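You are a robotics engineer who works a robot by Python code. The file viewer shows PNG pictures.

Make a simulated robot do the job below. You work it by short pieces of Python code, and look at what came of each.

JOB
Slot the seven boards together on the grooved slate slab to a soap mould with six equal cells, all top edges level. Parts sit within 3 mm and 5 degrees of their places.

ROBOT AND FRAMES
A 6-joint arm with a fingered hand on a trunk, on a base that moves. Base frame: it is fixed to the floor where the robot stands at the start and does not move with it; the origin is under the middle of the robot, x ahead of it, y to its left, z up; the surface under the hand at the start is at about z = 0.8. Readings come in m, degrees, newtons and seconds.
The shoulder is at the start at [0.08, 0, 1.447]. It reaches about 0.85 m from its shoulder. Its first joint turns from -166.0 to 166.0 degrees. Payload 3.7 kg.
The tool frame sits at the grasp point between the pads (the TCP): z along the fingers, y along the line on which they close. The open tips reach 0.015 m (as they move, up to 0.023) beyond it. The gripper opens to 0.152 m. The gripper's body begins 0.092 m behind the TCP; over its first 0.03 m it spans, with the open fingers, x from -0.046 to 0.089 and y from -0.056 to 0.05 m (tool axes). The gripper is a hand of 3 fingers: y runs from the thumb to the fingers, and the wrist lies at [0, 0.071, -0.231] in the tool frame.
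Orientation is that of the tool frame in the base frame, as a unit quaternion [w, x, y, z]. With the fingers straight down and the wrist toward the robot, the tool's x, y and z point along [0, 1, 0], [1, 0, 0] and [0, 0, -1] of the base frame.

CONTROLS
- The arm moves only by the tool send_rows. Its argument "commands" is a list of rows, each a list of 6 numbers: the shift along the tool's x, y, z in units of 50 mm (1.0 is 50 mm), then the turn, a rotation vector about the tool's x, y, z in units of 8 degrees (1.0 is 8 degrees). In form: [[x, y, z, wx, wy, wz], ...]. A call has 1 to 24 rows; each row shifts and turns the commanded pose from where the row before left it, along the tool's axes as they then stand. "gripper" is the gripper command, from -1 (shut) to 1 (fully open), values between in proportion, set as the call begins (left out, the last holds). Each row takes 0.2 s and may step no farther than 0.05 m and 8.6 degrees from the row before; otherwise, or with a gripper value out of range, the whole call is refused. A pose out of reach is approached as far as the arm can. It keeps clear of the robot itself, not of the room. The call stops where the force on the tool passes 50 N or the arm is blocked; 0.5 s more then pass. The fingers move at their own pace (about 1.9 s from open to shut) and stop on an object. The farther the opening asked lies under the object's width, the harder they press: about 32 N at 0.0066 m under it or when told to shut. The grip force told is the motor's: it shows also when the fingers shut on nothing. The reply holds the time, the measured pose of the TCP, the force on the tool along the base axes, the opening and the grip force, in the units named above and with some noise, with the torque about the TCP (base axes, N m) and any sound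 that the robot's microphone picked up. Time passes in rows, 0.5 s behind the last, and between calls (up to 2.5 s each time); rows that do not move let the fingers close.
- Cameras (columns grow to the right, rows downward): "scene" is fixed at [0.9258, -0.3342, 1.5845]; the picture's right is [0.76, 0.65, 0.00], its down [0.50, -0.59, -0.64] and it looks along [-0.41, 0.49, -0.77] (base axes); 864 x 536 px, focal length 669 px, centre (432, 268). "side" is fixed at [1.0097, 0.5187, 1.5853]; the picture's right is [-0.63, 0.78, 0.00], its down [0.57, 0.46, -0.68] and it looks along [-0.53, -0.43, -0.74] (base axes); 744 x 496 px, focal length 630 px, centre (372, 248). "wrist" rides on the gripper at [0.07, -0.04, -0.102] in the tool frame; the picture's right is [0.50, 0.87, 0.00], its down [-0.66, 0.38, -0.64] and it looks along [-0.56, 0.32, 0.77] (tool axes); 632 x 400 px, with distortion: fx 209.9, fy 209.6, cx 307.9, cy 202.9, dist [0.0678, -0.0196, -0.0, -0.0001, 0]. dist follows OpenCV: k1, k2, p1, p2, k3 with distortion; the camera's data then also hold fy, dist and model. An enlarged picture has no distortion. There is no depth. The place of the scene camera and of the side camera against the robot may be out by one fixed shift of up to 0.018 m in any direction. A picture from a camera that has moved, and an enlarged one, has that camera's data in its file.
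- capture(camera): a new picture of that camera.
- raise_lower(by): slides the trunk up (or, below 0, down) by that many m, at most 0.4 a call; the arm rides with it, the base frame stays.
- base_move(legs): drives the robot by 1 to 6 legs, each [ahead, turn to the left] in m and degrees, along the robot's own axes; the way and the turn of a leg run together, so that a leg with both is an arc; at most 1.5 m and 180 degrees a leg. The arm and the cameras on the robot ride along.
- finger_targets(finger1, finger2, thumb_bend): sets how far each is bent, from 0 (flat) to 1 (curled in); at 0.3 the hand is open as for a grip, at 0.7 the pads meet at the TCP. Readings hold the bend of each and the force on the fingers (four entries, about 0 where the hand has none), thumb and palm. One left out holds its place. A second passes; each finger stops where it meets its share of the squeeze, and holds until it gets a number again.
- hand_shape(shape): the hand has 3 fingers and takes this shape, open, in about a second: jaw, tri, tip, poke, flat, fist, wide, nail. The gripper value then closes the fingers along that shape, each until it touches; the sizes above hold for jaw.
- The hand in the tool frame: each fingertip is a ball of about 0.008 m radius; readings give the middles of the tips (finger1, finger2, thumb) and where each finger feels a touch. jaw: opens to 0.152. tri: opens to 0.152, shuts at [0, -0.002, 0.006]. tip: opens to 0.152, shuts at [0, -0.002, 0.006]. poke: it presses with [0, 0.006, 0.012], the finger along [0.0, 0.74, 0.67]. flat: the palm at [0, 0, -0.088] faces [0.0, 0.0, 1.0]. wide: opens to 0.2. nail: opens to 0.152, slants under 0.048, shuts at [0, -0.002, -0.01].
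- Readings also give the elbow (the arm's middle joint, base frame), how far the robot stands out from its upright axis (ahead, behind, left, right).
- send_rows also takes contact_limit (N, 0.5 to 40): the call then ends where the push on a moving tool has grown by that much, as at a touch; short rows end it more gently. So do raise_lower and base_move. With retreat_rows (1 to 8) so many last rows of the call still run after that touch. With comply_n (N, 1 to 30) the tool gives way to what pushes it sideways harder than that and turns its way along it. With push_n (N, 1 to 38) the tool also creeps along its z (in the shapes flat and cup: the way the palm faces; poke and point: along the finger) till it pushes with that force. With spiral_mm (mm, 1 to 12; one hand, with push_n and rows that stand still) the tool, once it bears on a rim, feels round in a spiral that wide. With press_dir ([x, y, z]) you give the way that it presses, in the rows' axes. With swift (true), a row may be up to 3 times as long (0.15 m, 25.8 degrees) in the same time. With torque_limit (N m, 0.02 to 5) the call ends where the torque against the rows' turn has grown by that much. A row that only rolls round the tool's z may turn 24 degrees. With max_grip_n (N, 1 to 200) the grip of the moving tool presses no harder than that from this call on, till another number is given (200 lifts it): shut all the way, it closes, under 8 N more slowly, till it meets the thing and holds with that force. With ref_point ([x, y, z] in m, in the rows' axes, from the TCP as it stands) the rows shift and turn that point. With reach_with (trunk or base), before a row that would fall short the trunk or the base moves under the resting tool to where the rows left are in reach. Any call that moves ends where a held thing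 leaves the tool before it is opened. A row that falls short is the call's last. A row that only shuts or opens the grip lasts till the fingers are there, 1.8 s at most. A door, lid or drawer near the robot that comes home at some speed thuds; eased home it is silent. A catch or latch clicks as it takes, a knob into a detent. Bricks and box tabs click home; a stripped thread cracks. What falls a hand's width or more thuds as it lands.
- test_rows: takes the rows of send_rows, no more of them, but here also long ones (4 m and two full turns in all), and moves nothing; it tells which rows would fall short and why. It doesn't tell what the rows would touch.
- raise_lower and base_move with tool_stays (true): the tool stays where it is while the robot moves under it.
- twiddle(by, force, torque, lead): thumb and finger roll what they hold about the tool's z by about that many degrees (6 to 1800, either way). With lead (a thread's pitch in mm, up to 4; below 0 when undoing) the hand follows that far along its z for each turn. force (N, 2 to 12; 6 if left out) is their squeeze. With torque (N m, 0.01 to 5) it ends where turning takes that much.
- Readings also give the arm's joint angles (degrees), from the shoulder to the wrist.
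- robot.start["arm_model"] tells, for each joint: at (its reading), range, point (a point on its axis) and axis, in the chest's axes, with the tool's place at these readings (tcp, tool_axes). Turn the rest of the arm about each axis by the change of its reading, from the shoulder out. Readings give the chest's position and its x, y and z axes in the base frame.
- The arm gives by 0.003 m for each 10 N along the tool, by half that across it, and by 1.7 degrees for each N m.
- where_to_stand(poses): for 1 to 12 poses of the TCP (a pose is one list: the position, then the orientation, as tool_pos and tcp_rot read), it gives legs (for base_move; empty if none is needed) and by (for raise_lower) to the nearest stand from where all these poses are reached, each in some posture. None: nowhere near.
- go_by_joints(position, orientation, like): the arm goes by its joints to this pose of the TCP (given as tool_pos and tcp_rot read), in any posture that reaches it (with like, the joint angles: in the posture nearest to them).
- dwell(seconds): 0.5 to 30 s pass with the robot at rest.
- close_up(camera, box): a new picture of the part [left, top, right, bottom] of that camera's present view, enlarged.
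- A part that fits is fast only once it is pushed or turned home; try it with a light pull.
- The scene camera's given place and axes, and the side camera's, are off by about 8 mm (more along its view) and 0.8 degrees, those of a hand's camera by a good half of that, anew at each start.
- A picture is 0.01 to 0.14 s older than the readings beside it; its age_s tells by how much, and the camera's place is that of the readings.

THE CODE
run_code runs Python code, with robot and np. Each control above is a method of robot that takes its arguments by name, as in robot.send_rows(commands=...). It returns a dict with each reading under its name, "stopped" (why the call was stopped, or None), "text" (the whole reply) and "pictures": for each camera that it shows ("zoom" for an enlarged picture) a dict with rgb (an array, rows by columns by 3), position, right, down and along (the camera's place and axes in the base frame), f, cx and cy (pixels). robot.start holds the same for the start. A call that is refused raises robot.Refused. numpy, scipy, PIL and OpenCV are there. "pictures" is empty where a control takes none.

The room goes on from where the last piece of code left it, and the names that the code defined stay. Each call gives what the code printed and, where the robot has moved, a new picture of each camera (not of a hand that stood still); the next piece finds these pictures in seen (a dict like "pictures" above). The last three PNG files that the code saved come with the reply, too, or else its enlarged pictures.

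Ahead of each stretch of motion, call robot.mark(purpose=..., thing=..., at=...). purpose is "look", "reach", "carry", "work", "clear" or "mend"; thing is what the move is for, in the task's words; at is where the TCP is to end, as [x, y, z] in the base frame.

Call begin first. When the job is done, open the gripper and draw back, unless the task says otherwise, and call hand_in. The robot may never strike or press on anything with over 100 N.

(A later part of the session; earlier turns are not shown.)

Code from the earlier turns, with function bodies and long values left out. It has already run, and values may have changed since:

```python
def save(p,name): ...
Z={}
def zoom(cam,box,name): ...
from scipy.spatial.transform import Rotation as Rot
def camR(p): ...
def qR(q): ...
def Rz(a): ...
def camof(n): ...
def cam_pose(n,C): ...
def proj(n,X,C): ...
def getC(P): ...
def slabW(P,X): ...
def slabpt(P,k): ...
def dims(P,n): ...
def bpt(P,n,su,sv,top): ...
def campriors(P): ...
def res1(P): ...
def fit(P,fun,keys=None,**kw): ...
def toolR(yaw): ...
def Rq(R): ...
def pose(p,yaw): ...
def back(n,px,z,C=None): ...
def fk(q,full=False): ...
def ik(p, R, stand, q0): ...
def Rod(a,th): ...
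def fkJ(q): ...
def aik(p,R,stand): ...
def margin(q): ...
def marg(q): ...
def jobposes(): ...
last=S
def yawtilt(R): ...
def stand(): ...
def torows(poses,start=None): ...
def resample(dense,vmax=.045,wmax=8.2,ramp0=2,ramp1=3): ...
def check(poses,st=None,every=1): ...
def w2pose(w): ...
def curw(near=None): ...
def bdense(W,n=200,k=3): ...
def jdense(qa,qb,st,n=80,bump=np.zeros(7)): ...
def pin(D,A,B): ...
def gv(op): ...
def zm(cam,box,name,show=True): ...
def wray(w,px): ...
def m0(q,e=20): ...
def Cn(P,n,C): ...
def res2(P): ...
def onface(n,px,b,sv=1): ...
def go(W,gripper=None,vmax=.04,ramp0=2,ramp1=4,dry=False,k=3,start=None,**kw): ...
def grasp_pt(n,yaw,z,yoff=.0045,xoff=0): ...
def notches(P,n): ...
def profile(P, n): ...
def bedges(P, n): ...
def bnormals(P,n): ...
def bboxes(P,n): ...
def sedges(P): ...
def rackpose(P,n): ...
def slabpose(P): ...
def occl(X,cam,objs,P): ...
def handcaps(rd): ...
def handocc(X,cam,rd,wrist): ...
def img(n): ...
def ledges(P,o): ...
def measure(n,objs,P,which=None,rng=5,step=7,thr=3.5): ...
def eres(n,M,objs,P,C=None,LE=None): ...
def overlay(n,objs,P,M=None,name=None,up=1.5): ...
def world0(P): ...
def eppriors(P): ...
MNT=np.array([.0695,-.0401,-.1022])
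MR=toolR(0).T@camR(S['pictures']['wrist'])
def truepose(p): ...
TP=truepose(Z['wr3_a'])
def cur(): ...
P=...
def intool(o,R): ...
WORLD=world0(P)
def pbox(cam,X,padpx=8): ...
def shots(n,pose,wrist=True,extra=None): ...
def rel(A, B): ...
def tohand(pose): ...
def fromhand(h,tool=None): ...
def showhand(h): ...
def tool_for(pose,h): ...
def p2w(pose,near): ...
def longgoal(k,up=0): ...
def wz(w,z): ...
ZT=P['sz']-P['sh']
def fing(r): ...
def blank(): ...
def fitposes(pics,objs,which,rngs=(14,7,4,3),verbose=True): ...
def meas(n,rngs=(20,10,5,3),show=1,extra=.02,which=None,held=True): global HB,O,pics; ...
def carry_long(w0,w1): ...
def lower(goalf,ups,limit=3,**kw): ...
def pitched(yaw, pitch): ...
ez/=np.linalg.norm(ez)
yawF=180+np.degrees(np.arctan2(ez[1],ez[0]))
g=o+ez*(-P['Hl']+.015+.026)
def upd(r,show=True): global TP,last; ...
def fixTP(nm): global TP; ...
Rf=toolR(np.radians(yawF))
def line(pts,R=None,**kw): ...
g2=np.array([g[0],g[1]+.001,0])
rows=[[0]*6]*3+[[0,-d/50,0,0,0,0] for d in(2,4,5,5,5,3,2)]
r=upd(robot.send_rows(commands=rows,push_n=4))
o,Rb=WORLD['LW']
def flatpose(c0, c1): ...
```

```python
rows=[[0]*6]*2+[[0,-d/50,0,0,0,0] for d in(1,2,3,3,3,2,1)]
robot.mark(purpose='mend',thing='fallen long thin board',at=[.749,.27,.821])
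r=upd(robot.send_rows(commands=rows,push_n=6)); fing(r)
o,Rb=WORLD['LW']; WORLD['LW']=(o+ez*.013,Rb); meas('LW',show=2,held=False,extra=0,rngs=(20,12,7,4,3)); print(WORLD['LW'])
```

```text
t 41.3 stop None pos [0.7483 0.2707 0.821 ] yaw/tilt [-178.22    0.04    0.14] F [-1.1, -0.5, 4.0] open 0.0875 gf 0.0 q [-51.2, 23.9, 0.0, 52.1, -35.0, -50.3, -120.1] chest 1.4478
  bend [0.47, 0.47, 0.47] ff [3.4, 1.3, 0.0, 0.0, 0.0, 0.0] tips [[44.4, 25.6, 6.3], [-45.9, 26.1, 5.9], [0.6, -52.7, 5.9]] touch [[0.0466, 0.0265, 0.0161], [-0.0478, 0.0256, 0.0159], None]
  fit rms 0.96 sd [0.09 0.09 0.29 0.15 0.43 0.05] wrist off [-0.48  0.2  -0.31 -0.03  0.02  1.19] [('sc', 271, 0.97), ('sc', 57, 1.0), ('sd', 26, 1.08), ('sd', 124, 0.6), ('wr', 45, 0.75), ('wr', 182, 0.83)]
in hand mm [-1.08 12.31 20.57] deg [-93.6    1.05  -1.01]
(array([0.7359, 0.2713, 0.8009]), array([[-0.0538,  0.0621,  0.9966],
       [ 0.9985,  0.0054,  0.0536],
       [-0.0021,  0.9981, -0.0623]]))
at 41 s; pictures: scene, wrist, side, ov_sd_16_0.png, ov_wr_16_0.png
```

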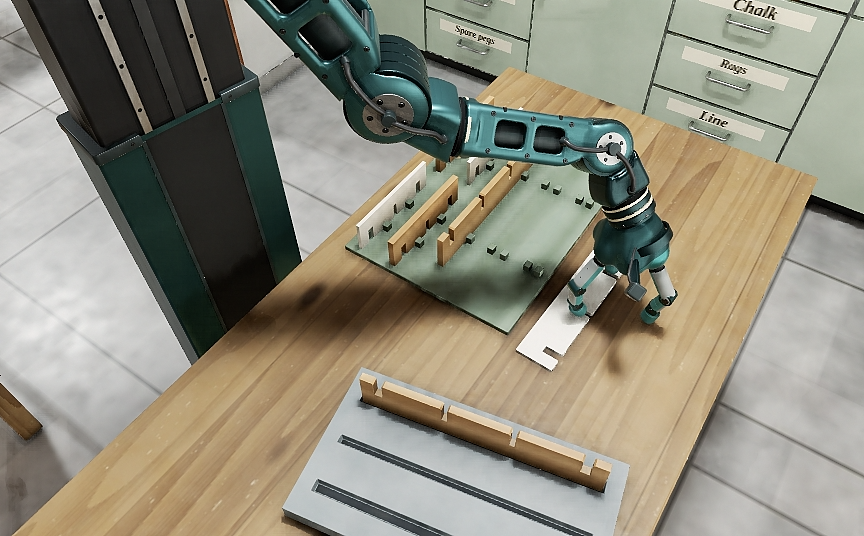

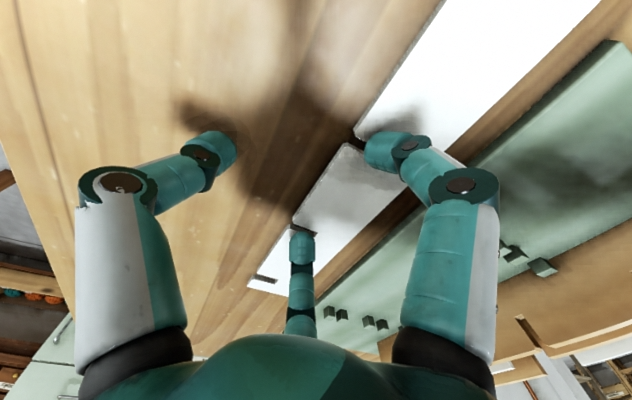

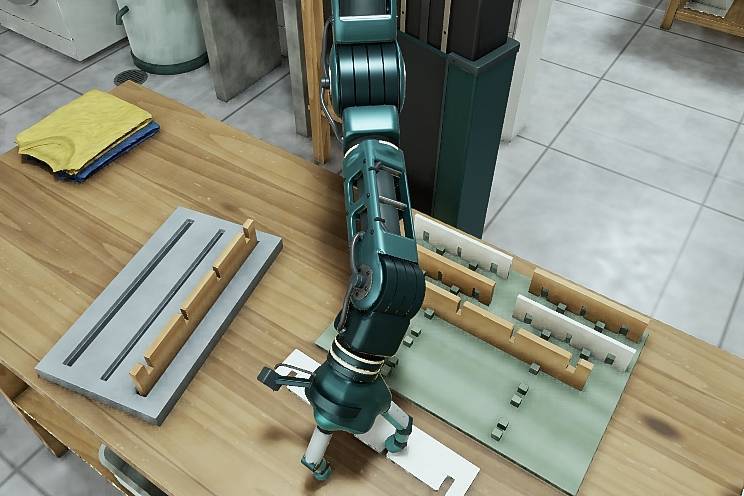

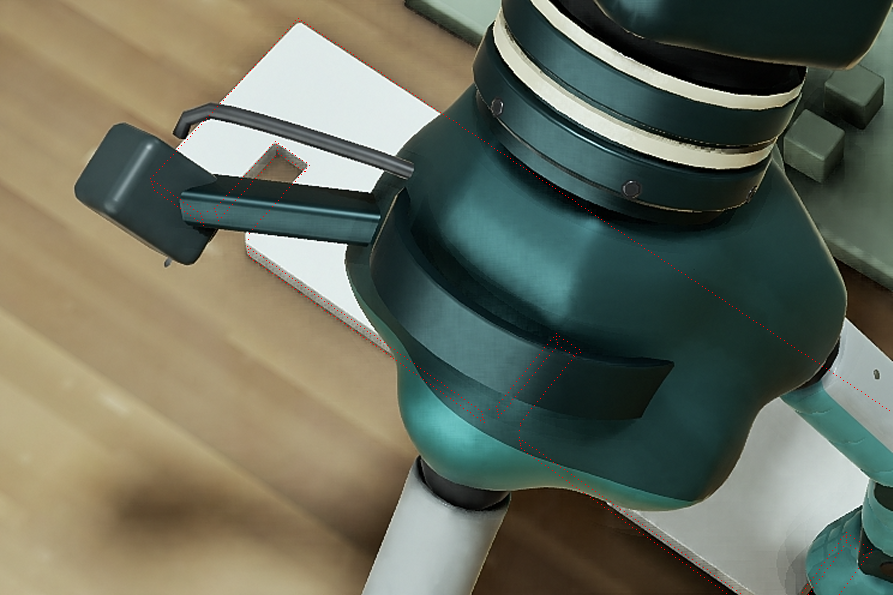

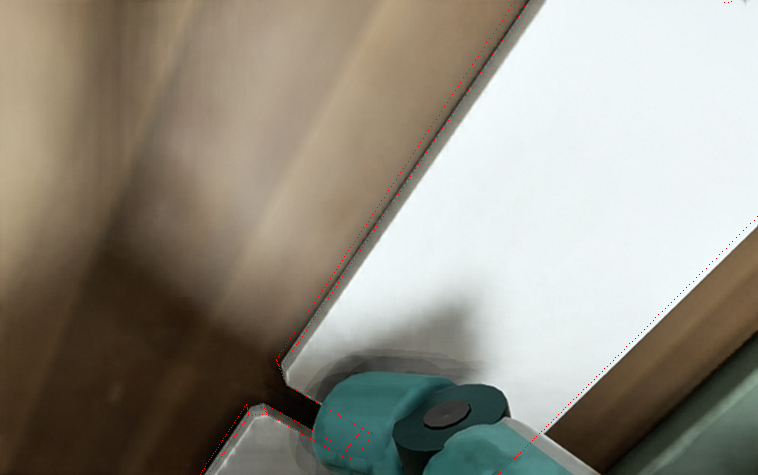

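```python
Z['sd_0b']=seen['side']
WORLD['LW']=flatpose(back('sd_0b',(296,349),ZT+.0058),back('sd_0b',(480,469),ZT+.0058))
print(WORLD['LW'][0])
meas('LW',show=1,held=False,extra=0,rngs=(10,6,4,3)); print(WORLD['LW'])
print('towel',[np.round(back('sd_0b',px,ZT),3) for px in[(160,133),(80,183),(20,163),(95,95)]])
zm('wrist',[170,105,270,168],'wr_tip')
```

```text
[0.7354 0.2715 0.8029]
  fit rms 0.42 sd [0.06 0.06 0.19 0.08 0.17 0.03] wrist off [-0.43  1.37 -0.53 -0.03 -0.02 -0.04] [('sc', 285, 0.26), ('sc', 59, 0.25), ('sd', 21, 0.18), ('sd', 193, 0.48), ('wr', 76, 0.18), ('wr', 191, 0.24)]
in hand mm [-0.9  12.54 19.07] deg [-91.06   1.04  -1.5 ]
(array([0.7355, 0.2716, 0.803 ]), array([[-0.0591,  0.0182,  0.9981],
       [ 0.9982, -0.0019,  0.0592],
       [ 0.003 ,  0.9998, -0.018 ]]))
towel [array([ 0.492, -0.454,  0.8  ]), array([ 0.68 , -0.445,  0.8  ]), array([ 0.72 , -0.583,  0.8  ]), array([ 0.497, -0.67 ,  0.8  ])]
at 41 s; pictures: ov_sd_17_0.png, wr_tip.png
```

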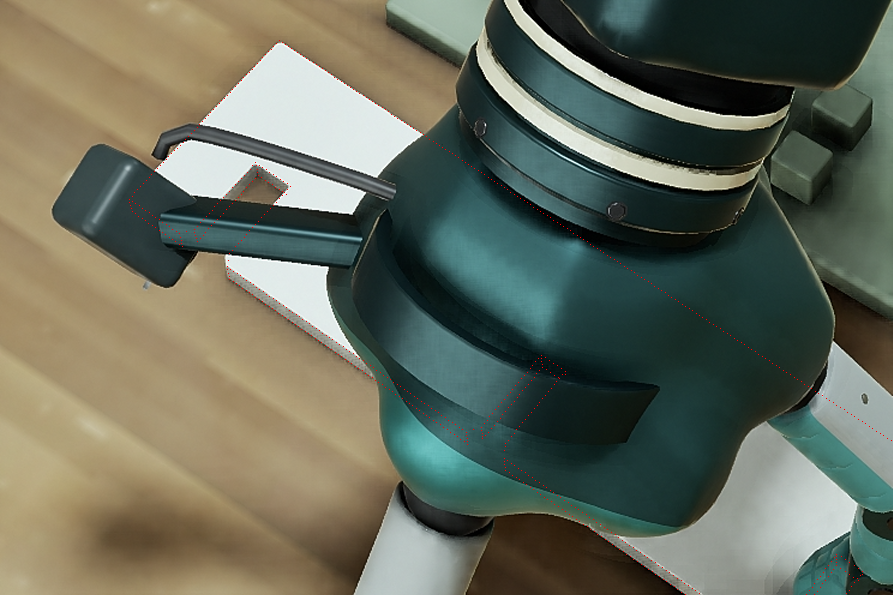

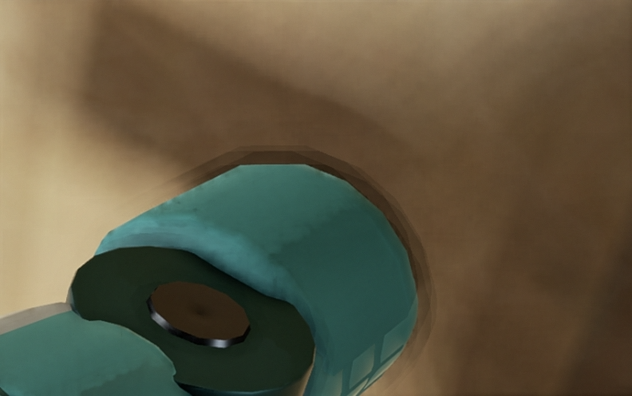

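```python
o,Rb=WORLD['LW']; ez=Rb[:,2].copy(); ez[2]=0; ez/=np.linalg.norm(ez); yawF=180+np.degrees(np.arctan2(ez[1],ez[0])); Rf=toolR(np.radians(yawF))
g=o-ez*.039; g[2]=.8235; w=curw(180)
robot.mark(purpose='mend',thing='fallen long thin board',at=[float(g[0]),float(g[1]),.817])
r=go([wz(w,.831),[g[0]+.003,g[1],.832,yawF],[*g,yawF]],vmax=.016,ramp0=1,ramp1=2)
meas('LW',show=0,held=False,extra=0,rngs=(10,6,4,3))
```

```text
t 42.6 stop None pos [0.6984 0.2685 0.8221] yaw/tilt [-176.71    0.1    -0.42] F [-0.3, 0.1, 0.0] open 0.0873 gf 0.0 q [-55.9, 15.3, 0.0, 65.8, -34.0, -55.9, -120.2] chest 1.447
  fit rms 0.42 sd [0.04 0.04 0.1  0.05 0.15 0.02] wrist off [ 0.61 -0.13  1.09 -0.01 -0.12  0.03] [('sc', 306, 0.47), ('sc', 83, 0.49), ('sd', 130, 0.24), ('sd', 247, 0.28), ('wr', 89, 0.2), ('wr', 170, 0.23)]
in hand mm [ -0.32 -37.52  18.86] deg [-91.09   0.41   0.18]
at 43 s; pictures: scene, wrist, side, none.png
```

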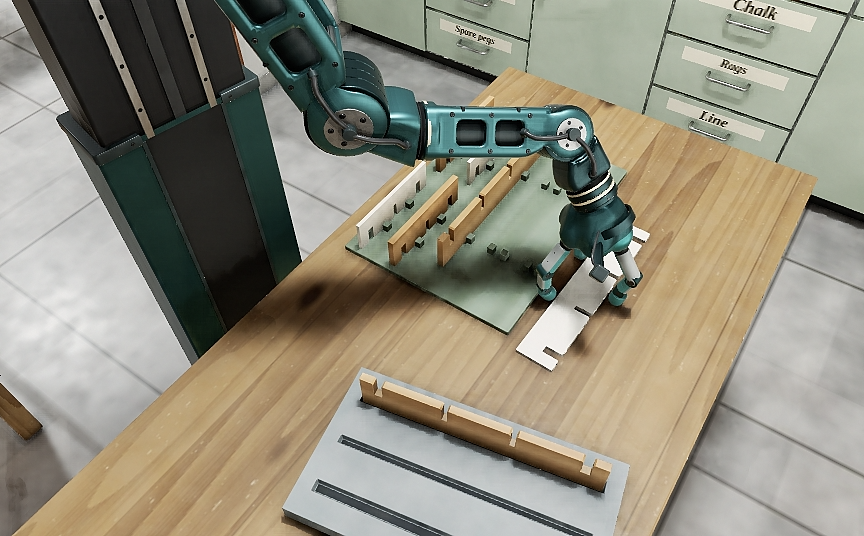

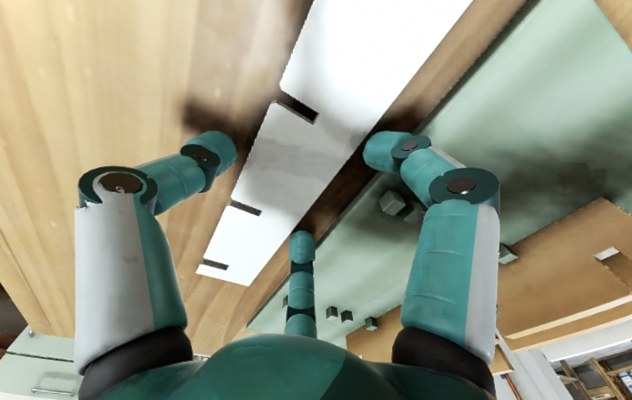

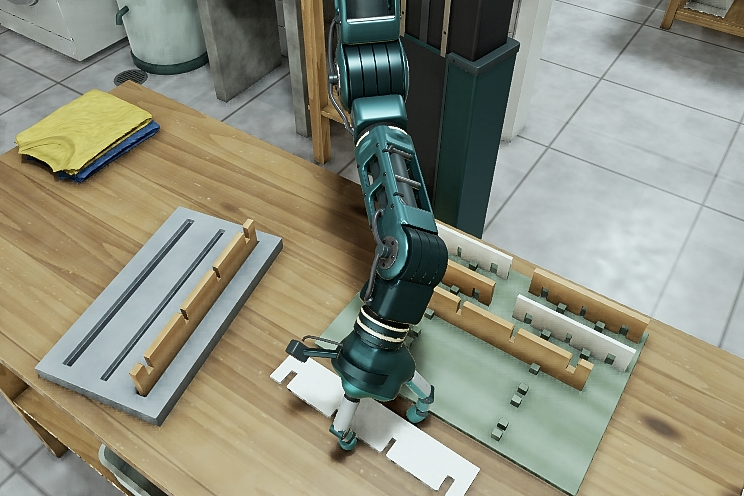

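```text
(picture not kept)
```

```python
g2=np.array([g[0],g[1],0])
r=line([g2+[0,0,z] for z in(.8205,.819,.818,.817,.816,.815,.814,.813)],contact_limit=3); fing(r)
r=upd(robot.send_rows(commands=[[0]*6]*5,gripper=gv(.068),max_grip_n=6)); fing(r)
meas('LW',show=0,held=False,extra=0,rngs=(12,7,4,3))
```

```text
t 44.7 stop stopped in row 8: the force on the tool changed by as much as was asked; the commanded pose now lies on the row's line, as far along as the tool got pos [0.6963 0.2694 0.8163] yaw/tilt [-176.74   -0.03   -0.37] F [-0.5, -0.5, 0.7] open 0.0874 gf 0.1 q [-56.3, 15.7, 0.0, 63.9, -34.7, -55.0, -119.0] chest 1.4469
  bend [0.47, 0.47, 0.47] ff [0.5, 0.0, 0.0, 0.1, 0.0, 0.0] tips [[44.4, 25.6, 6.3], [-44.8, 25.8, 5.9], [0.6, -52.7, 5.9]] touch [[0.0471, 0.0258, 0.0159], None, None]
t 46.6 stop None pos [0.6966 0.2701 0.818 ] yaw/tilt [-176.75    0.41    0.09] F [-0.52, -0.19, 2.59] open 0.0637 gf 1.7 q [-56.7, 15.9, 0.0, 64.0, -35.3, -55.5, -118.8] chest 1.4473
  bend [0.54, 0.54, 0.53] ff [1.1, 1.2, 0.1, 0.0, 5.2, 0.1] tips [[34.2, 19.7, 5.7], [-33.5, 19.4, 6.4], [0.0, -40.2, 5.5]] touch [[0.0361, 0.0154, 0.0154], [-0.0356, 0.0148, 0.015], [0.0001, -0.0389, 0.0128]]
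  fit rms 0.41 sd [0.04 0.04 0.1  0.04 0.15 0.02] wrist off [-0.06  1.64  1.05 -0.04 -0.08 -0.01] [('sc', 287, 0.36), ('sc', 73, 0.51), ('sd', 126, 0.24), ('sd', 233, 0.24), ('wr', 86, 0.2), ('wr', 139, 0.26)]
in hand mm [  1.86 -39.98  15.73] deg [-91.38  -0.3    0.13]
at 47 s; pictures: scene, wrist, side, none.png
```

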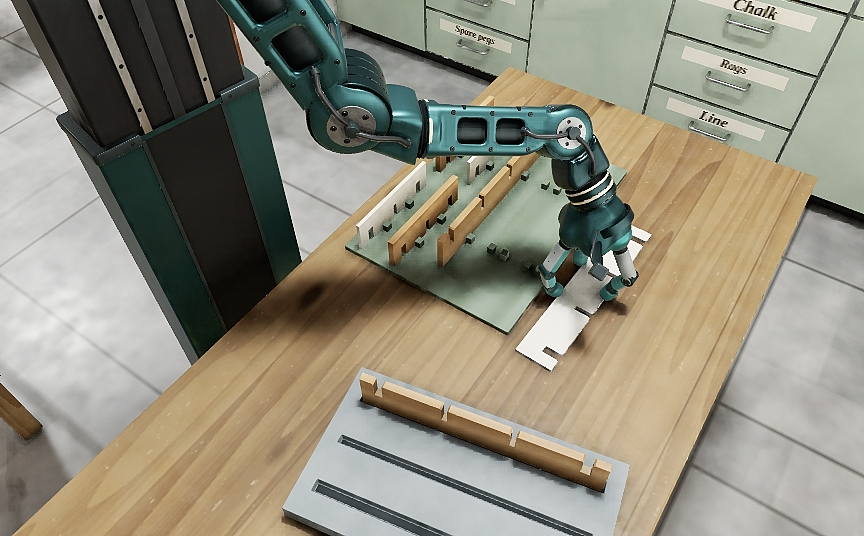

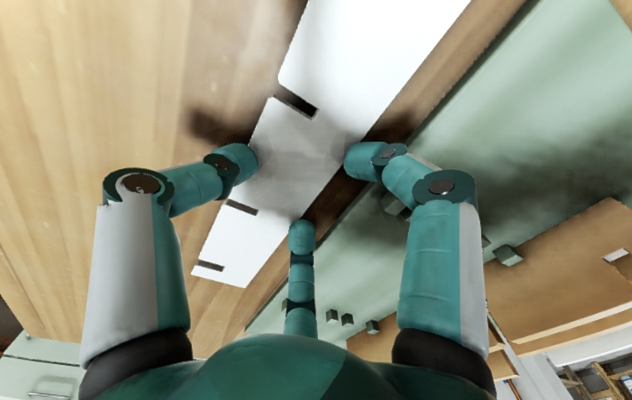

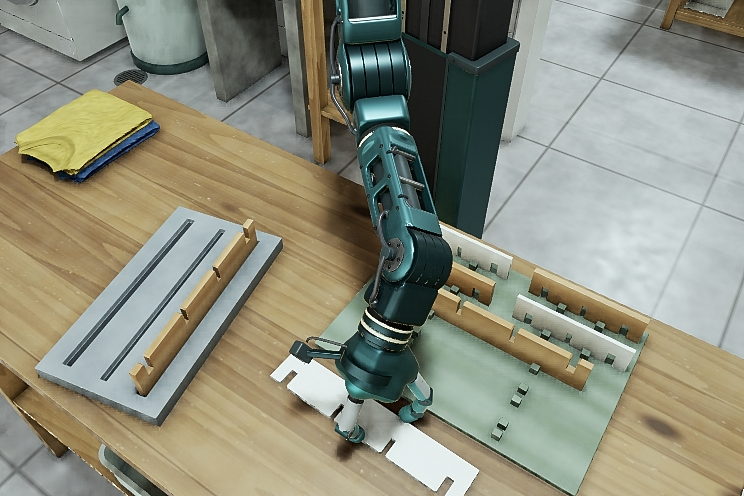

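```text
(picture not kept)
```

```python
r=upd(robot.dwell(seconds=1.0)); fing(r)
meas('LW',show=0,held=False,extra=0,rngs=(12,7,4,3))
zm('wrist',[200,110,410,243],'wr_tip')
```

```text
t 47.6 stop None pos [0.6967 0.2701 0.8181] yaw/tilt [-176.75    0.43    0.09] F [-0.57, 0.27, 4.42] open 0.0642 gf 0.8 q [-56.7, 15.9, 0.0, 64.1, -35.3, -55.6, -118.8] chest 1.4473
  bend [0.53, 0.53, 0.53] ff [0.1, 0.0, 0.1, 0.1, 4.7, 0.1] tips [[34.8, 20.1, 5.6], [-34.9, 19.8, 6.4], [0.0, -40.2, 5.5]] touch [None, None, [0.0004, -0.0391, 0.0123]]
  fit rms 0.42 sd [0.04 0.04 0.09 0.04 0.15 0.02] wrist off [-0.13  1.67  1.03 -0.03 -0.07 -0.  ] [('sc', 288, 0.4), ('sc', 72, 0.5), ('sd', 129, 0.23), ('sd', 243, 0.23), ('wr', 85, 0.18), ('wr', 137, 0.25)]
in hand mm [  1.85 -39.78  15.79] deg [-91.37  -0.3    0.13]
at 48 s; pictures: scene, wrist, side, none.png, wr_tip.png
```

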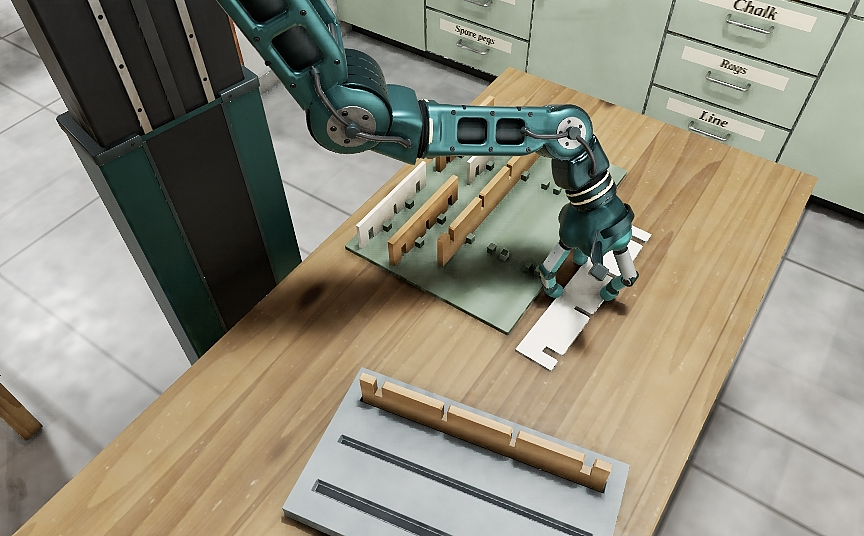

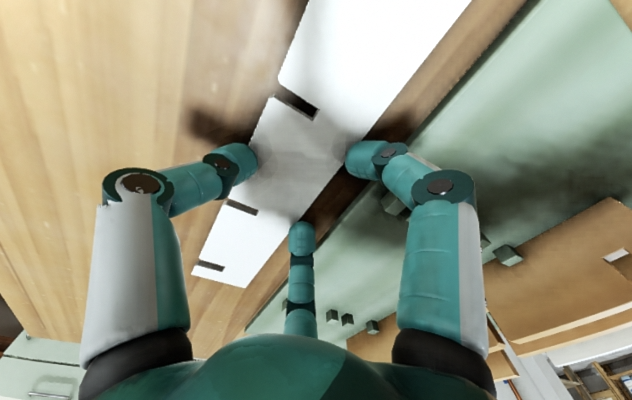

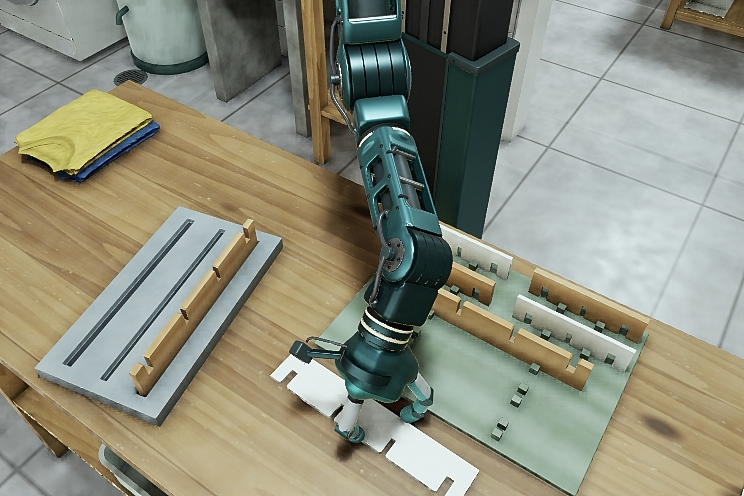

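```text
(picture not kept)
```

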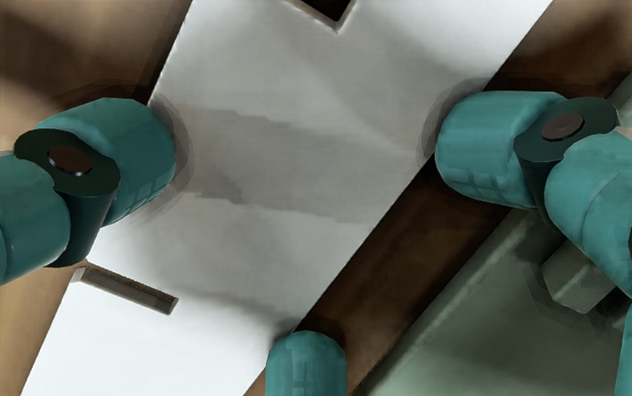

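```python
r=upd(robot.send_rows(commands=[[0,0,-1.1/50,0,0,0],[0]*6],max_grip_n=8)); fing(r)
r=upd(robot.finger_targets(thumb_bend=.585)); fing(r)
r=upd(robot.dwell(seconds=.8)); fing(r)
meas('LW',show=0,held=False,extra=0,rngs=(12,7,4,3))
```

```text
t 48.3 stop stopped in row 2: the held thing left the tool; the commanded pose is now the measured one pos [0.6973 0.2704 0.8192] yaw/tilt [-176.73    0.56    0.18] F [-1.5, -0.5, 1.9] open 0.0682 gf 0.1 q [-56.8, 15.6, 0.0, 64.5, -35.5, -55.7, -118.7] chest 1.4479
  bend [0.52, 0.53, 0.52] ff [0.0, 0.0, 0.0, 0.0, 1.9, 0.0] tips [[35.9, 21.5, 6.1], [-36.1, 20.9, 6.8], [0.5, -43.1, 6.0]] touch [None, None, [0.0003, -0.0425, 0.0128]]
t 49.2 stop None pos [0.6973 0.2703 0.8191] yaw/tilt [-176.73    0.76    0.12] F [0.51, 0.28, 2.59] open 0.0544 gf 1.2 q [-56.8, 15.7, 0.0, 64.5, -35.5, -55.7, -118.7] chest 1.448
  bend [0.52, 0.52, 0.55] ff [0.3, 0.0, 0.0, 0.0, 2.7, 0.1] tips [[37.4, 21.3, 5.6], [-36.1, 20.9, 6.8], [-0.3, -38.1, 7.2]] touch [None, None, [0.0004, -0.0376, 0.0142]]
t 50.0 stop None pos [0.6973 0.2703 0.8191] yaw/tilt [-176.73    0.77    0.12] F [0.77, 0.01, 2.72] open 0.0544 gf 1.5 q [-56.8, 15.7, 0.0, 64.5, -35.5, -55.7, -118.7] chest 1.448
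  bend [0.52, 0.52, 0.55] ff [0.1, 0.0, 0.1, 0.1, 2.7, 0.0] tips [[37.4, 21.3, 5.6], [-36.1, 20.9, 6.8], [-0.3, -38.1, 7.2]] touch [None, None, [0.0005, -0.038, 0.0143]]
  fit rms 0.41 sd [0.04 0.04 0.1  0.05 0.15 0.02] wrist off [-0.23  1.28  1.22 -0.04 -0.08 -0.01] [('sc', 286, 0.29), ('sc', 73, 0.51), ('sd', 130, 0.25), ('sd', 244, 0.23), ('wr', 87, 0.24), ('wr', 137, 0.26)]
in hand mm [  2.02 -38.51  17.12] deg [-91.72  -0.31   0.11]
at 50 s; pictures: scene, wrist, side, none.png
```

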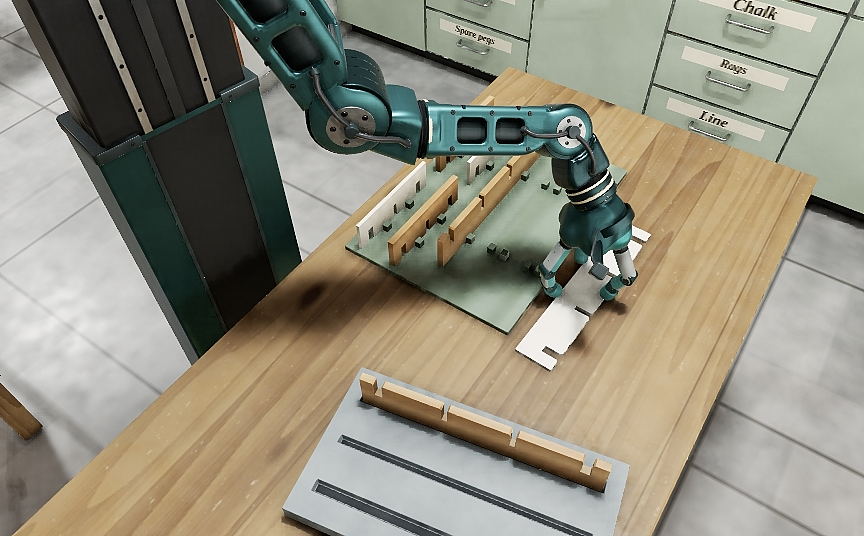

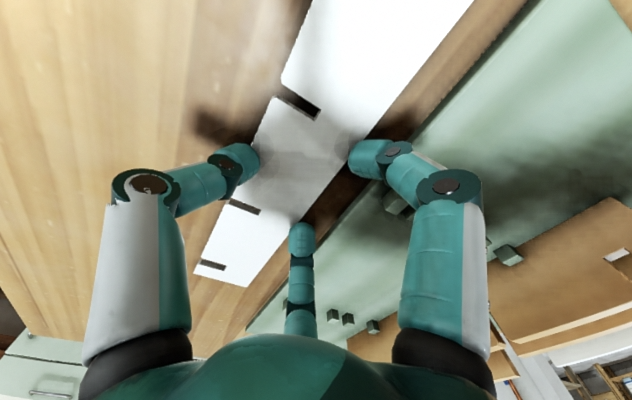

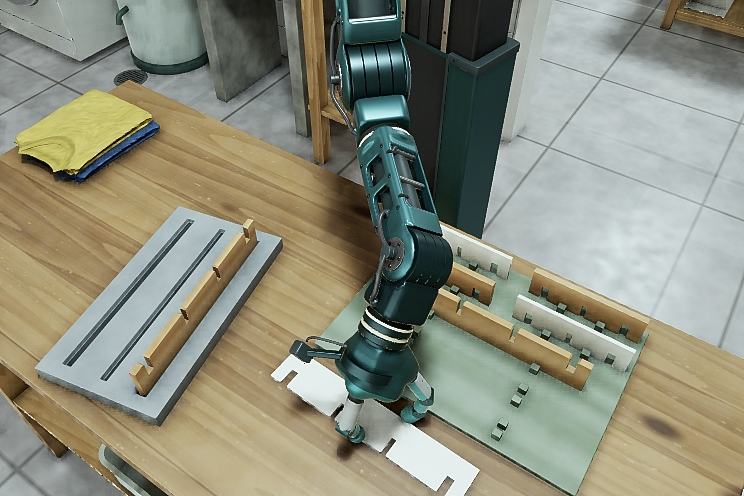

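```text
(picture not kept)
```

```python
r=upd(robot.finger_targets(finger1=.565,finger2=.565)); fing(r)
r=upd(robot.dwell(seconds=.8)); fing(r)
meas('LW',show=0,held=False,extra=0,rngs=(12,7,4,3))
```

```text
t 51.1 stop None pos [0.6972 0.2706 0.8195] yaw/tilt [-176.71    0.72    0.11] F [-0.54, 0.02, 3.14] open 0.0497 gf 5.2 q [-56.8, 15.6, 0.0, 64.7, -35.5, -55.8, -118.7] chest 1.448
  bend [0.56, 0.56, 0.54] ff [2.1, 2.3, 0.1, 0.1, 6.2, 0.1] tips [[29.4, 18.2, 6.8], [-29.9, 16.5, 7.5], [-0.2, -40.1, 6.7]] touch [[0.0316, 0.013, 0.0163], [-0.0323, 0.0132, 0.0163], [0.0006, -0.0415, 0.0156]]
t 51.9 stop None pos [0.6971 0.2706 0.8195] yaw/tilt [-176.71    0.72    0.11] F [-1.4, 0.17, 3.54] open 0.0498 gf 5.4 q [-56.8, 15.6, 0.0, 64.7, -35.5, -55.8, -118.7] chest 1.448
  bend [0.56, 0.56, 0.54] ff [2.2, 2.4, 0.0, 0.1, 6.2, 0.1] tips [[29.7, 17.2, 6.3], [-29.9, 16.5, 7.5], [-0.2, -40.1, 6.7]] touch [[0.0318, 0.0129, 0.0155], [-0.0317, 0.0125, 0.0158], [0.0001, -0.0423, 0.0152]]
  fit rms 0.41 sd [0.04 0.04 0.09 0.04 0.15 0.02] wrist off [ 0.8   0.93  1.88 -0.04 -0.08  0.  ] [('sc', 287, 0.47), ('sc', 71, 0.33), ('sd', 131, 0.24), ('sd', 232, 0.24), ('wr', 85, 0.15), ('wr', 137, 0.26)]
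in hand mm [  2.15 -41.9   17.34] deg [-91.66  -0.2   -0.01]
at 52 s; pictures: scene, wrist, side, none.png
```

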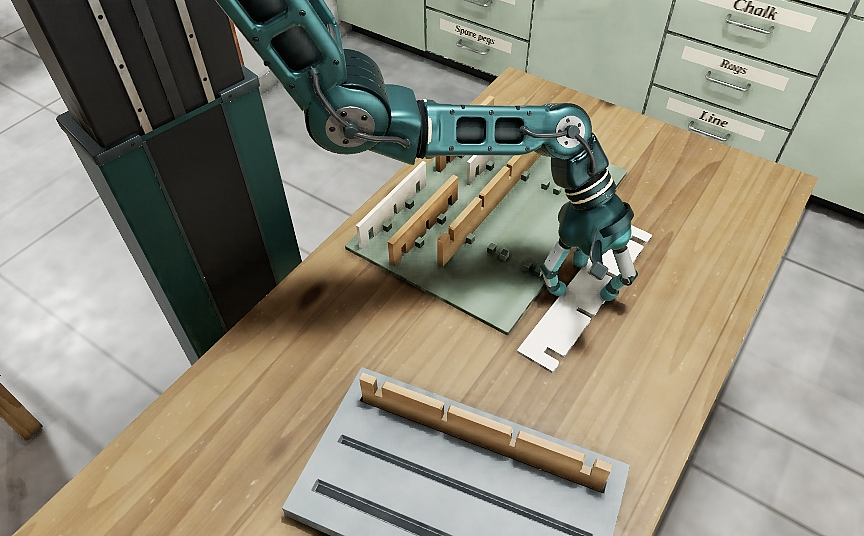

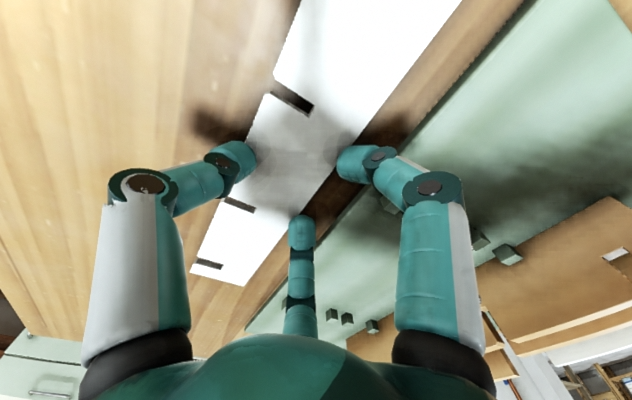

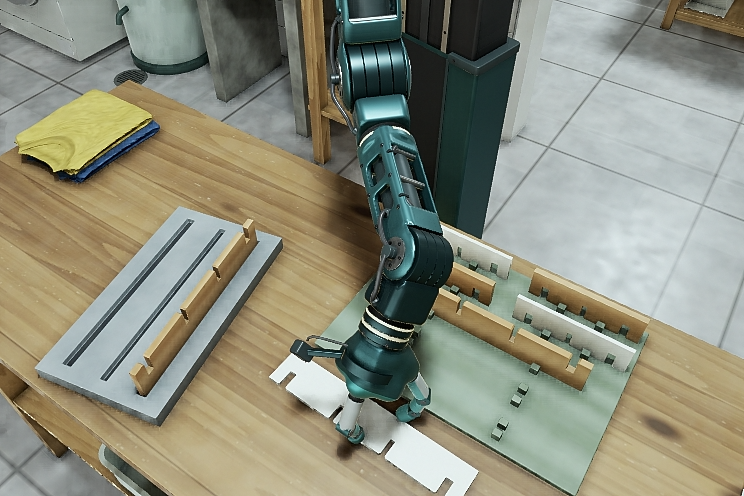

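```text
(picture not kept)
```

```python
r=upd(robot.finger_targets(finger1=.58,finger2=.58)); fing(r)
w=curw(183)
robot.mark(purpose='mend',thing='fallen long thin board',at=[float(w[0]),float(w[1]),float(w[2]+.007)])
r=upd(robot.send_rows(commands=[[0,0,-d/50,0,0,0] for d in(1,1,1.5,2,2,1)])); fing(r)
o,Rb=WORLD['LW']
if r['gripper_force']>2: WORLD['LW']=(o+[0,0,.0055],Rb)
meas('LW',show=1,held=False,extra=0,rngs=(20,12,7,4,3)); print(WORLD['LW'][0])
```

```text
t 52.7 stop None pos [0.6973 0.2706 0.8195] yaw/tilt [-176.71    0.74    0.11] F [-1.19, 0.29, 3.93] open 0.0489 gf 7.0 q [-56.8, 15.6, 0.0, 64.7, -35.5, -55.8, -118.7] chest 1.448
  bend [0.58, 0.58, 0.54] ff [2.9, 2.9, 0.1, 0.1, 7.6, 0.0] tips [[28.1, 15.3, 5.9], [-27.7, 16.3, 6.0], [-0.5, -40.9, 6.3]] touch [[0.0292, 0.0114, 0.0157], [-0.0287, 0.011, 0.0152], [0.0005, -0.043, 0.0152]]
t 54.4 stop None pos [0.6997 0.2707 0.826 ] yaw/tilt [-176.72    0.42    0.09] F [-0.1, 1.1, -0.5] open 0.0487 gf 4.0 q [-56.5, 15.6, 0.0, 66.5, -34.5, -57.2, -120.3] chest 1.448
  bend [0.58, 0.58, 0.54] ff [1.8, 1.8, 0.1, 0.1, 4.2, 0.1] tips [[27.0, 16.4, 5.5], [-27.0, 15.5, 6.2], [-0.8, -41.8, 6.9]] touch [[0.028, 0.011, 0.0142], [-0.0296, 0.0113, 0.0149], [-0.0001, -0.0453, 0.0155]]
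  fit rms 0.36 sd [0.03 0.03 0.09 0.04 0.16 0.02] wrist off [ 1.34  2.19  2.14 -0.1  -0.09 -0.01] [('sc', 291, 0.51), ('sc', 70, 0.52), ('sd', 140, 0.25), ('sd', 239, 0.23), ('wr', 83, 0.14), ('wr', 138, 0.26)]
in hand mm [  2.08 -43.75  18.04] deg [-92.47  -0.13  -0.17]
[0.7426 0.272  0.8087]
at 54 s; pictures: scene, wrist, side, ov_sd_23_0.png
```

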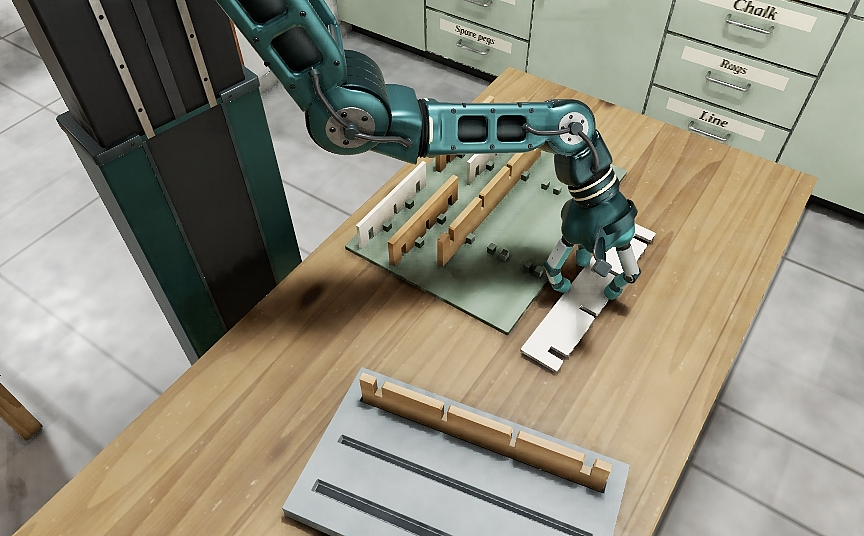

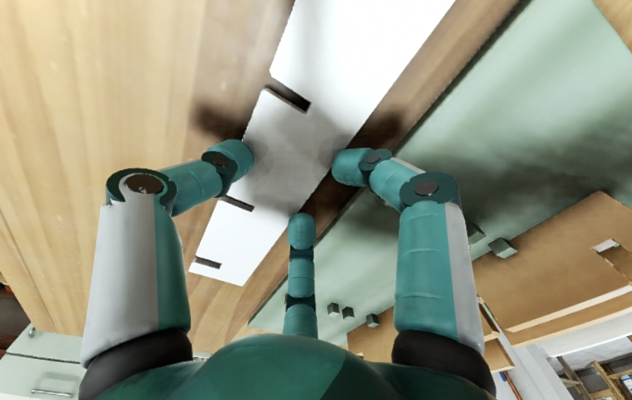

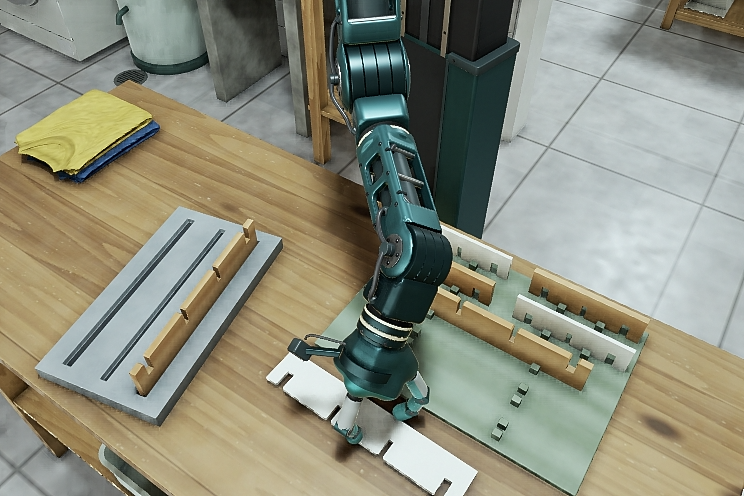

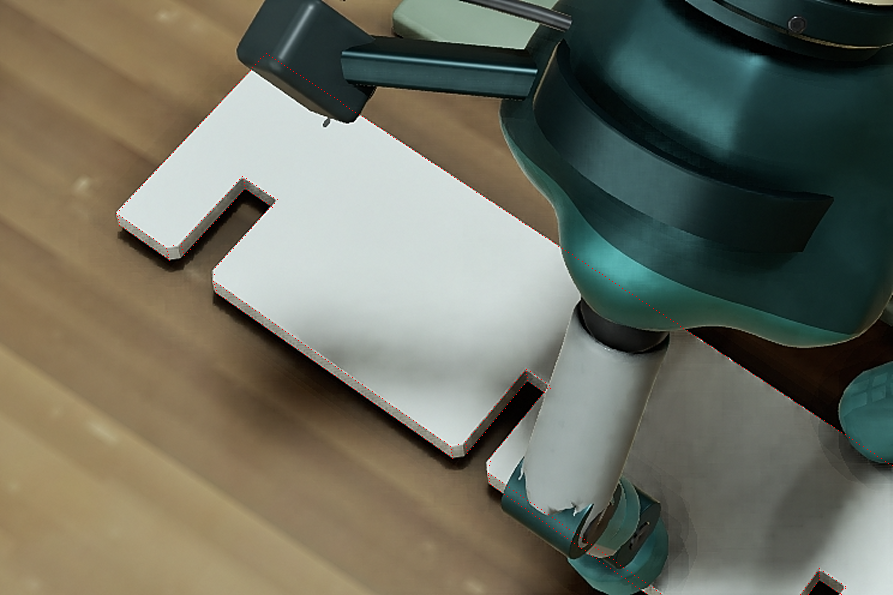

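```python
r=upd(robot.finger_targets(thumb_bend=.60)); fing(r)
meas('LW',show=0,extra=0,rngs=(12,7,4,3)); print(WORLD['LW'][0])
r=upd(robot.dwell(seconds=2.5)); fing(r)
meas('LW',show=0,extra=0,rngs=(12,7,4,3)); print(WORLD['LW'][0],WORLD['LW'][1][2])
```

```text
t 55.2 stop None pos [0.6995 0.2706 0.8262] yaw/tilt [-176.72    0.42    0.1 ] F [-0.26, 0.32, -0.01] open 0.0436 gf 0.0 q [-56.5, 15.5, 0.0, 66.6, -34.5, -57.2, -120.4] chest 1.448
  bend [0.57, 0.57, 0.57] ff [0.0, 0.1, 0.1, 0.1, 0.1, 0.1] tips [[29.5, 17.2, 5.9], [-29.1, 17.0, 6.0], [0.8, -34.2, 6.1]] touch None
  fit rms 0.78 sd [0.08 0.05 0.19 0.09 0.23 0.04] wrist off [ 0.79  1.99  3.05 -0.09  0.07 -0.05] [('sc', 173, 0.68), ('sc', 65, 1.79), ('sd', 136, 0.72), ('sd', 247, 0.51), ('wr', 70, 0.14), ('wr', 94, 0.25)]
in hand mm [  1.66 -41.31  20.03] deg [-90.31  -1.69   0.69]
[0.7399 0.2724 0.8063]
t 57.7 stop None pos [0.6994 0.2706 0.8261] yaw/tilt [-176.72    0.42    0.1 ] F [-0.05, -0.02, -0.11] open 0.0436 gf 0.1 q [-56.5, 15.5, 0.0, 66.5, -34.5, -57.2, -120.4] chest 1.448
  bend [0.57, 0.57, 0.57] ff [0.0, 0.0, 0.0, 0.1, 0.0, 0.0] tips [[29.5, 17.2, 5.9], [-29.1, 17.0, 6.0], [0.8, -34.2, 6.1]] touch None
  fit rms 0.43 sd [0.03 0.04 0.09 0.04 0.15 0.02] wrist off [ 1.4   2.4   1.93 -0.05 -0.11 -0.01] [('sc', 294, 0.26), ('sc', 83, 0.49), ('sd', 126, 0.24), ('sd', 243, 0.26), ('wr', 87, 0.2), ('wr', 122, 0.26)]
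in hand mm [  2.08 -39.95  24.07] deg [-91.39  -1.27   1.06]
[0.7386 0.2716 0.8029] [ 0.0006  0.9999 -0.017 ]
at 58 s; pictures: scene, wrist, side, none.png
```

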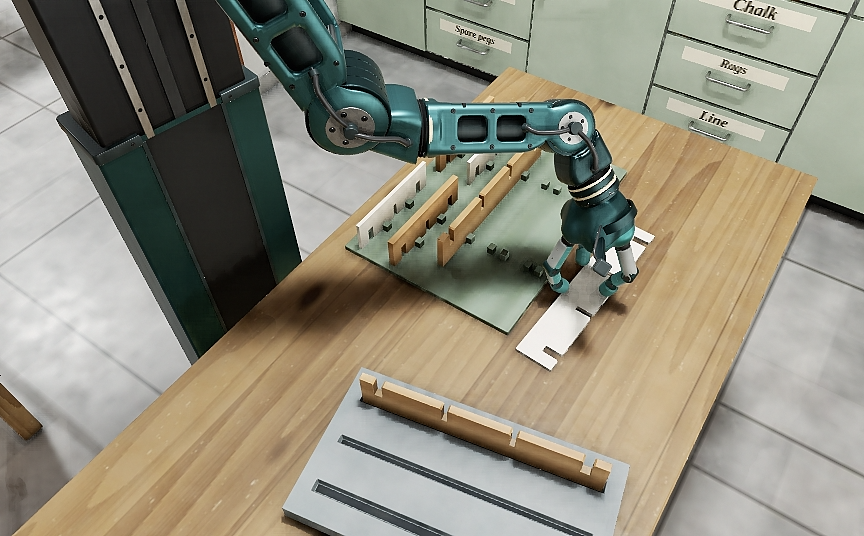

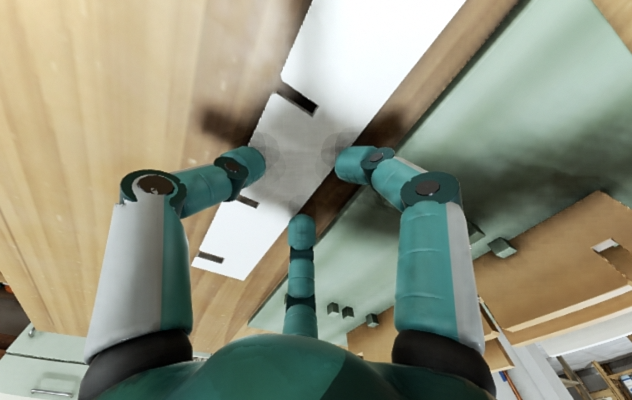

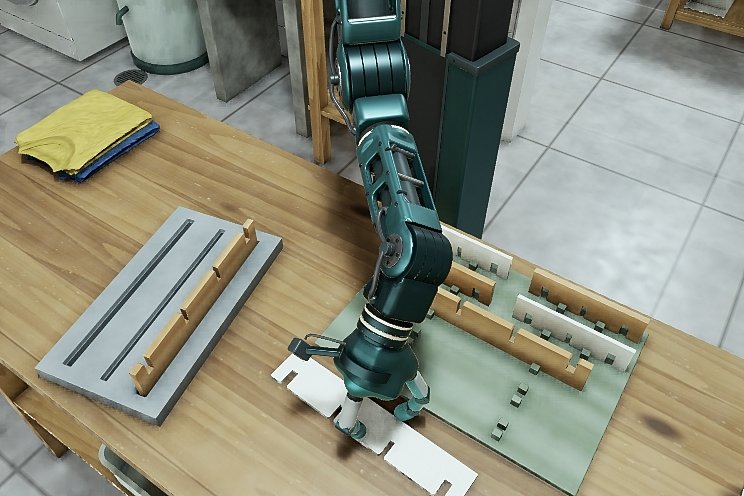

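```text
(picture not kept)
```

```python
o,Rb=WORLD['LW']; ez=Rb[:,2].copy(); ez[2]=0; ez/=np.linalg.norm(ez)
ry=np.degrees(.0968); EZ=np.array([np.cos(.0968),np.sin(.0968),0]); UP=np.array([0,0,1.])
Rp=pitched(180+ry,10); TH=np.array([0,-.0283,.0063])
def thumb_to(c,R=None): R=Rp if R is None else R; return (np.array(c)-R@TH,R)
def thumb_now(): T,R=cur(); return T+R@np.array(last['fingertips'][2])
c=o+ez*.003; c[2]=.8195
w1=p2w(thumb_to(c),185); print(w1, np.round(aik(*thumb_to(c),stand())))
robot.mark(purpose='mend',thing='fallen long thin board',at=list(map(float,w1[:3])))
w0=curw(185)
r=go([(w0+w1)/2+[0,0,.003,0,0,0],w1],vmax=.008,gripper=gv(.04),ramp0=1,ramp1=2); fing(r)
meas('LW',show=0,held=False,extra=0,rngs=(12,7,4,3))
def thumb_vs_board():
    o,Rb=WORLD['LW']; d=Rb.T@(thumb_now()-o)*1e3; print('thumb centre vs board: along %.1f, over top face %.1f, beyond edge %.1f'%(d[0],d[1]-2.9,d[2]),'| board angle %.1f'%np.degrees(np.arctan2(Rb[2,2],Rb[:,2]@EZ)),'yaw %.2f'%(np.degrees(np.arctan2(Rb[1,0],Rb[0,0]))-90),'pitch %.2f'%np.degrees(Rb[2,0]))
thumb_vs_board(); print(thumb_now(),WORLD['LW'][0])
```

```text
[  0.7149   0.2691   0.8306 185.5462 -10.       0.    ] [ -50.   23.    0.   57.  -22.  -58. -134.]
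t 59.1 stop None pos [0.7155 0.2703 0.8314] yaw/tilt [-174.38  -10.09   -0.07] F [-0.4, 0.2, -0.1] open 0.0399 gf 0.0 q [-50.2, 23.2, 0.0, 57.6, -21.2, -58.3, -133.9] chest 1.448
  bend [0.6, 0.6, 0.6] ff [0.1, 0.0, 0.1, 0.0, 0.0, 0.0] tips [[24.7, 13.3, 5.3], [-23.8, 14.0, 6.9], [0.4, -28.0, 6.7]] touch None
  fit rms 0.44 sd [0.04 0.04 0.12 0.06 0.15 0.03] wrist off [ 1.31  1.13  1.29  0.05 -0.03 -0.01] [('sc', 292, 0.41), ('sc', 43, 0.67), ('sd', 20, 0.23), ('sd', 230, 0.27), ('wr', 129, 0.19), ('wr', 137, 0.09)]
in hand mm [  1.39 -28.92  24.08] deg [-80.76  -3.15   2.66]
thumb centre vs board: along 1.1, over top face 14.4, beyond edge 1.8 | board angle -0.9 yaw 1.82 pitch 0.03
[0.7405 0.2728 0.82  ] [0.7385 0.2716 0.8027]
at 59 s; pictures: scene, wrist, side, none.png
```

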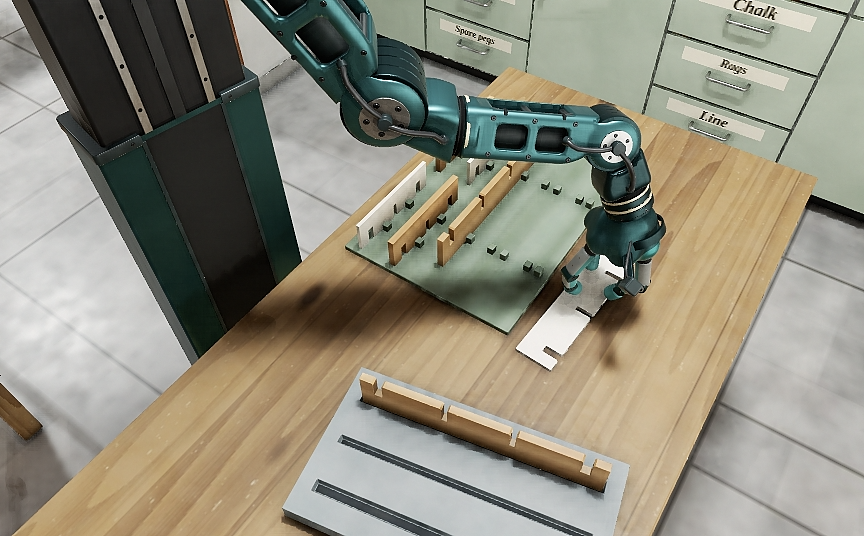

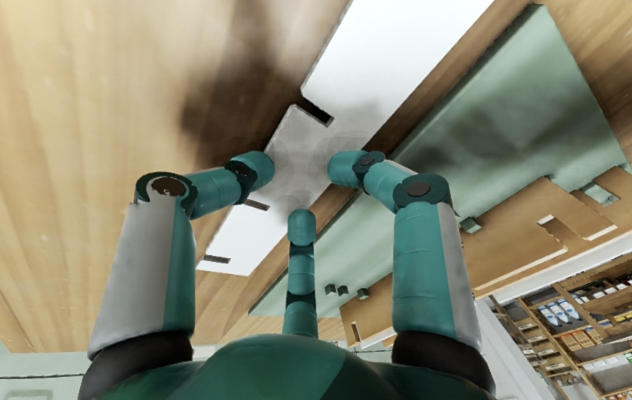

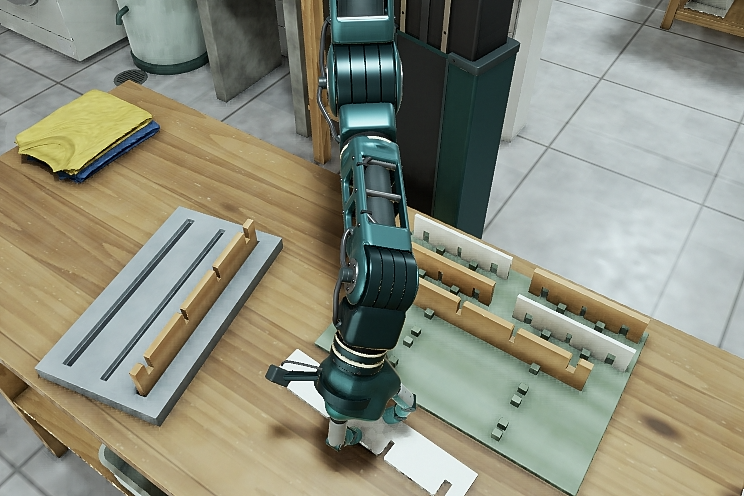

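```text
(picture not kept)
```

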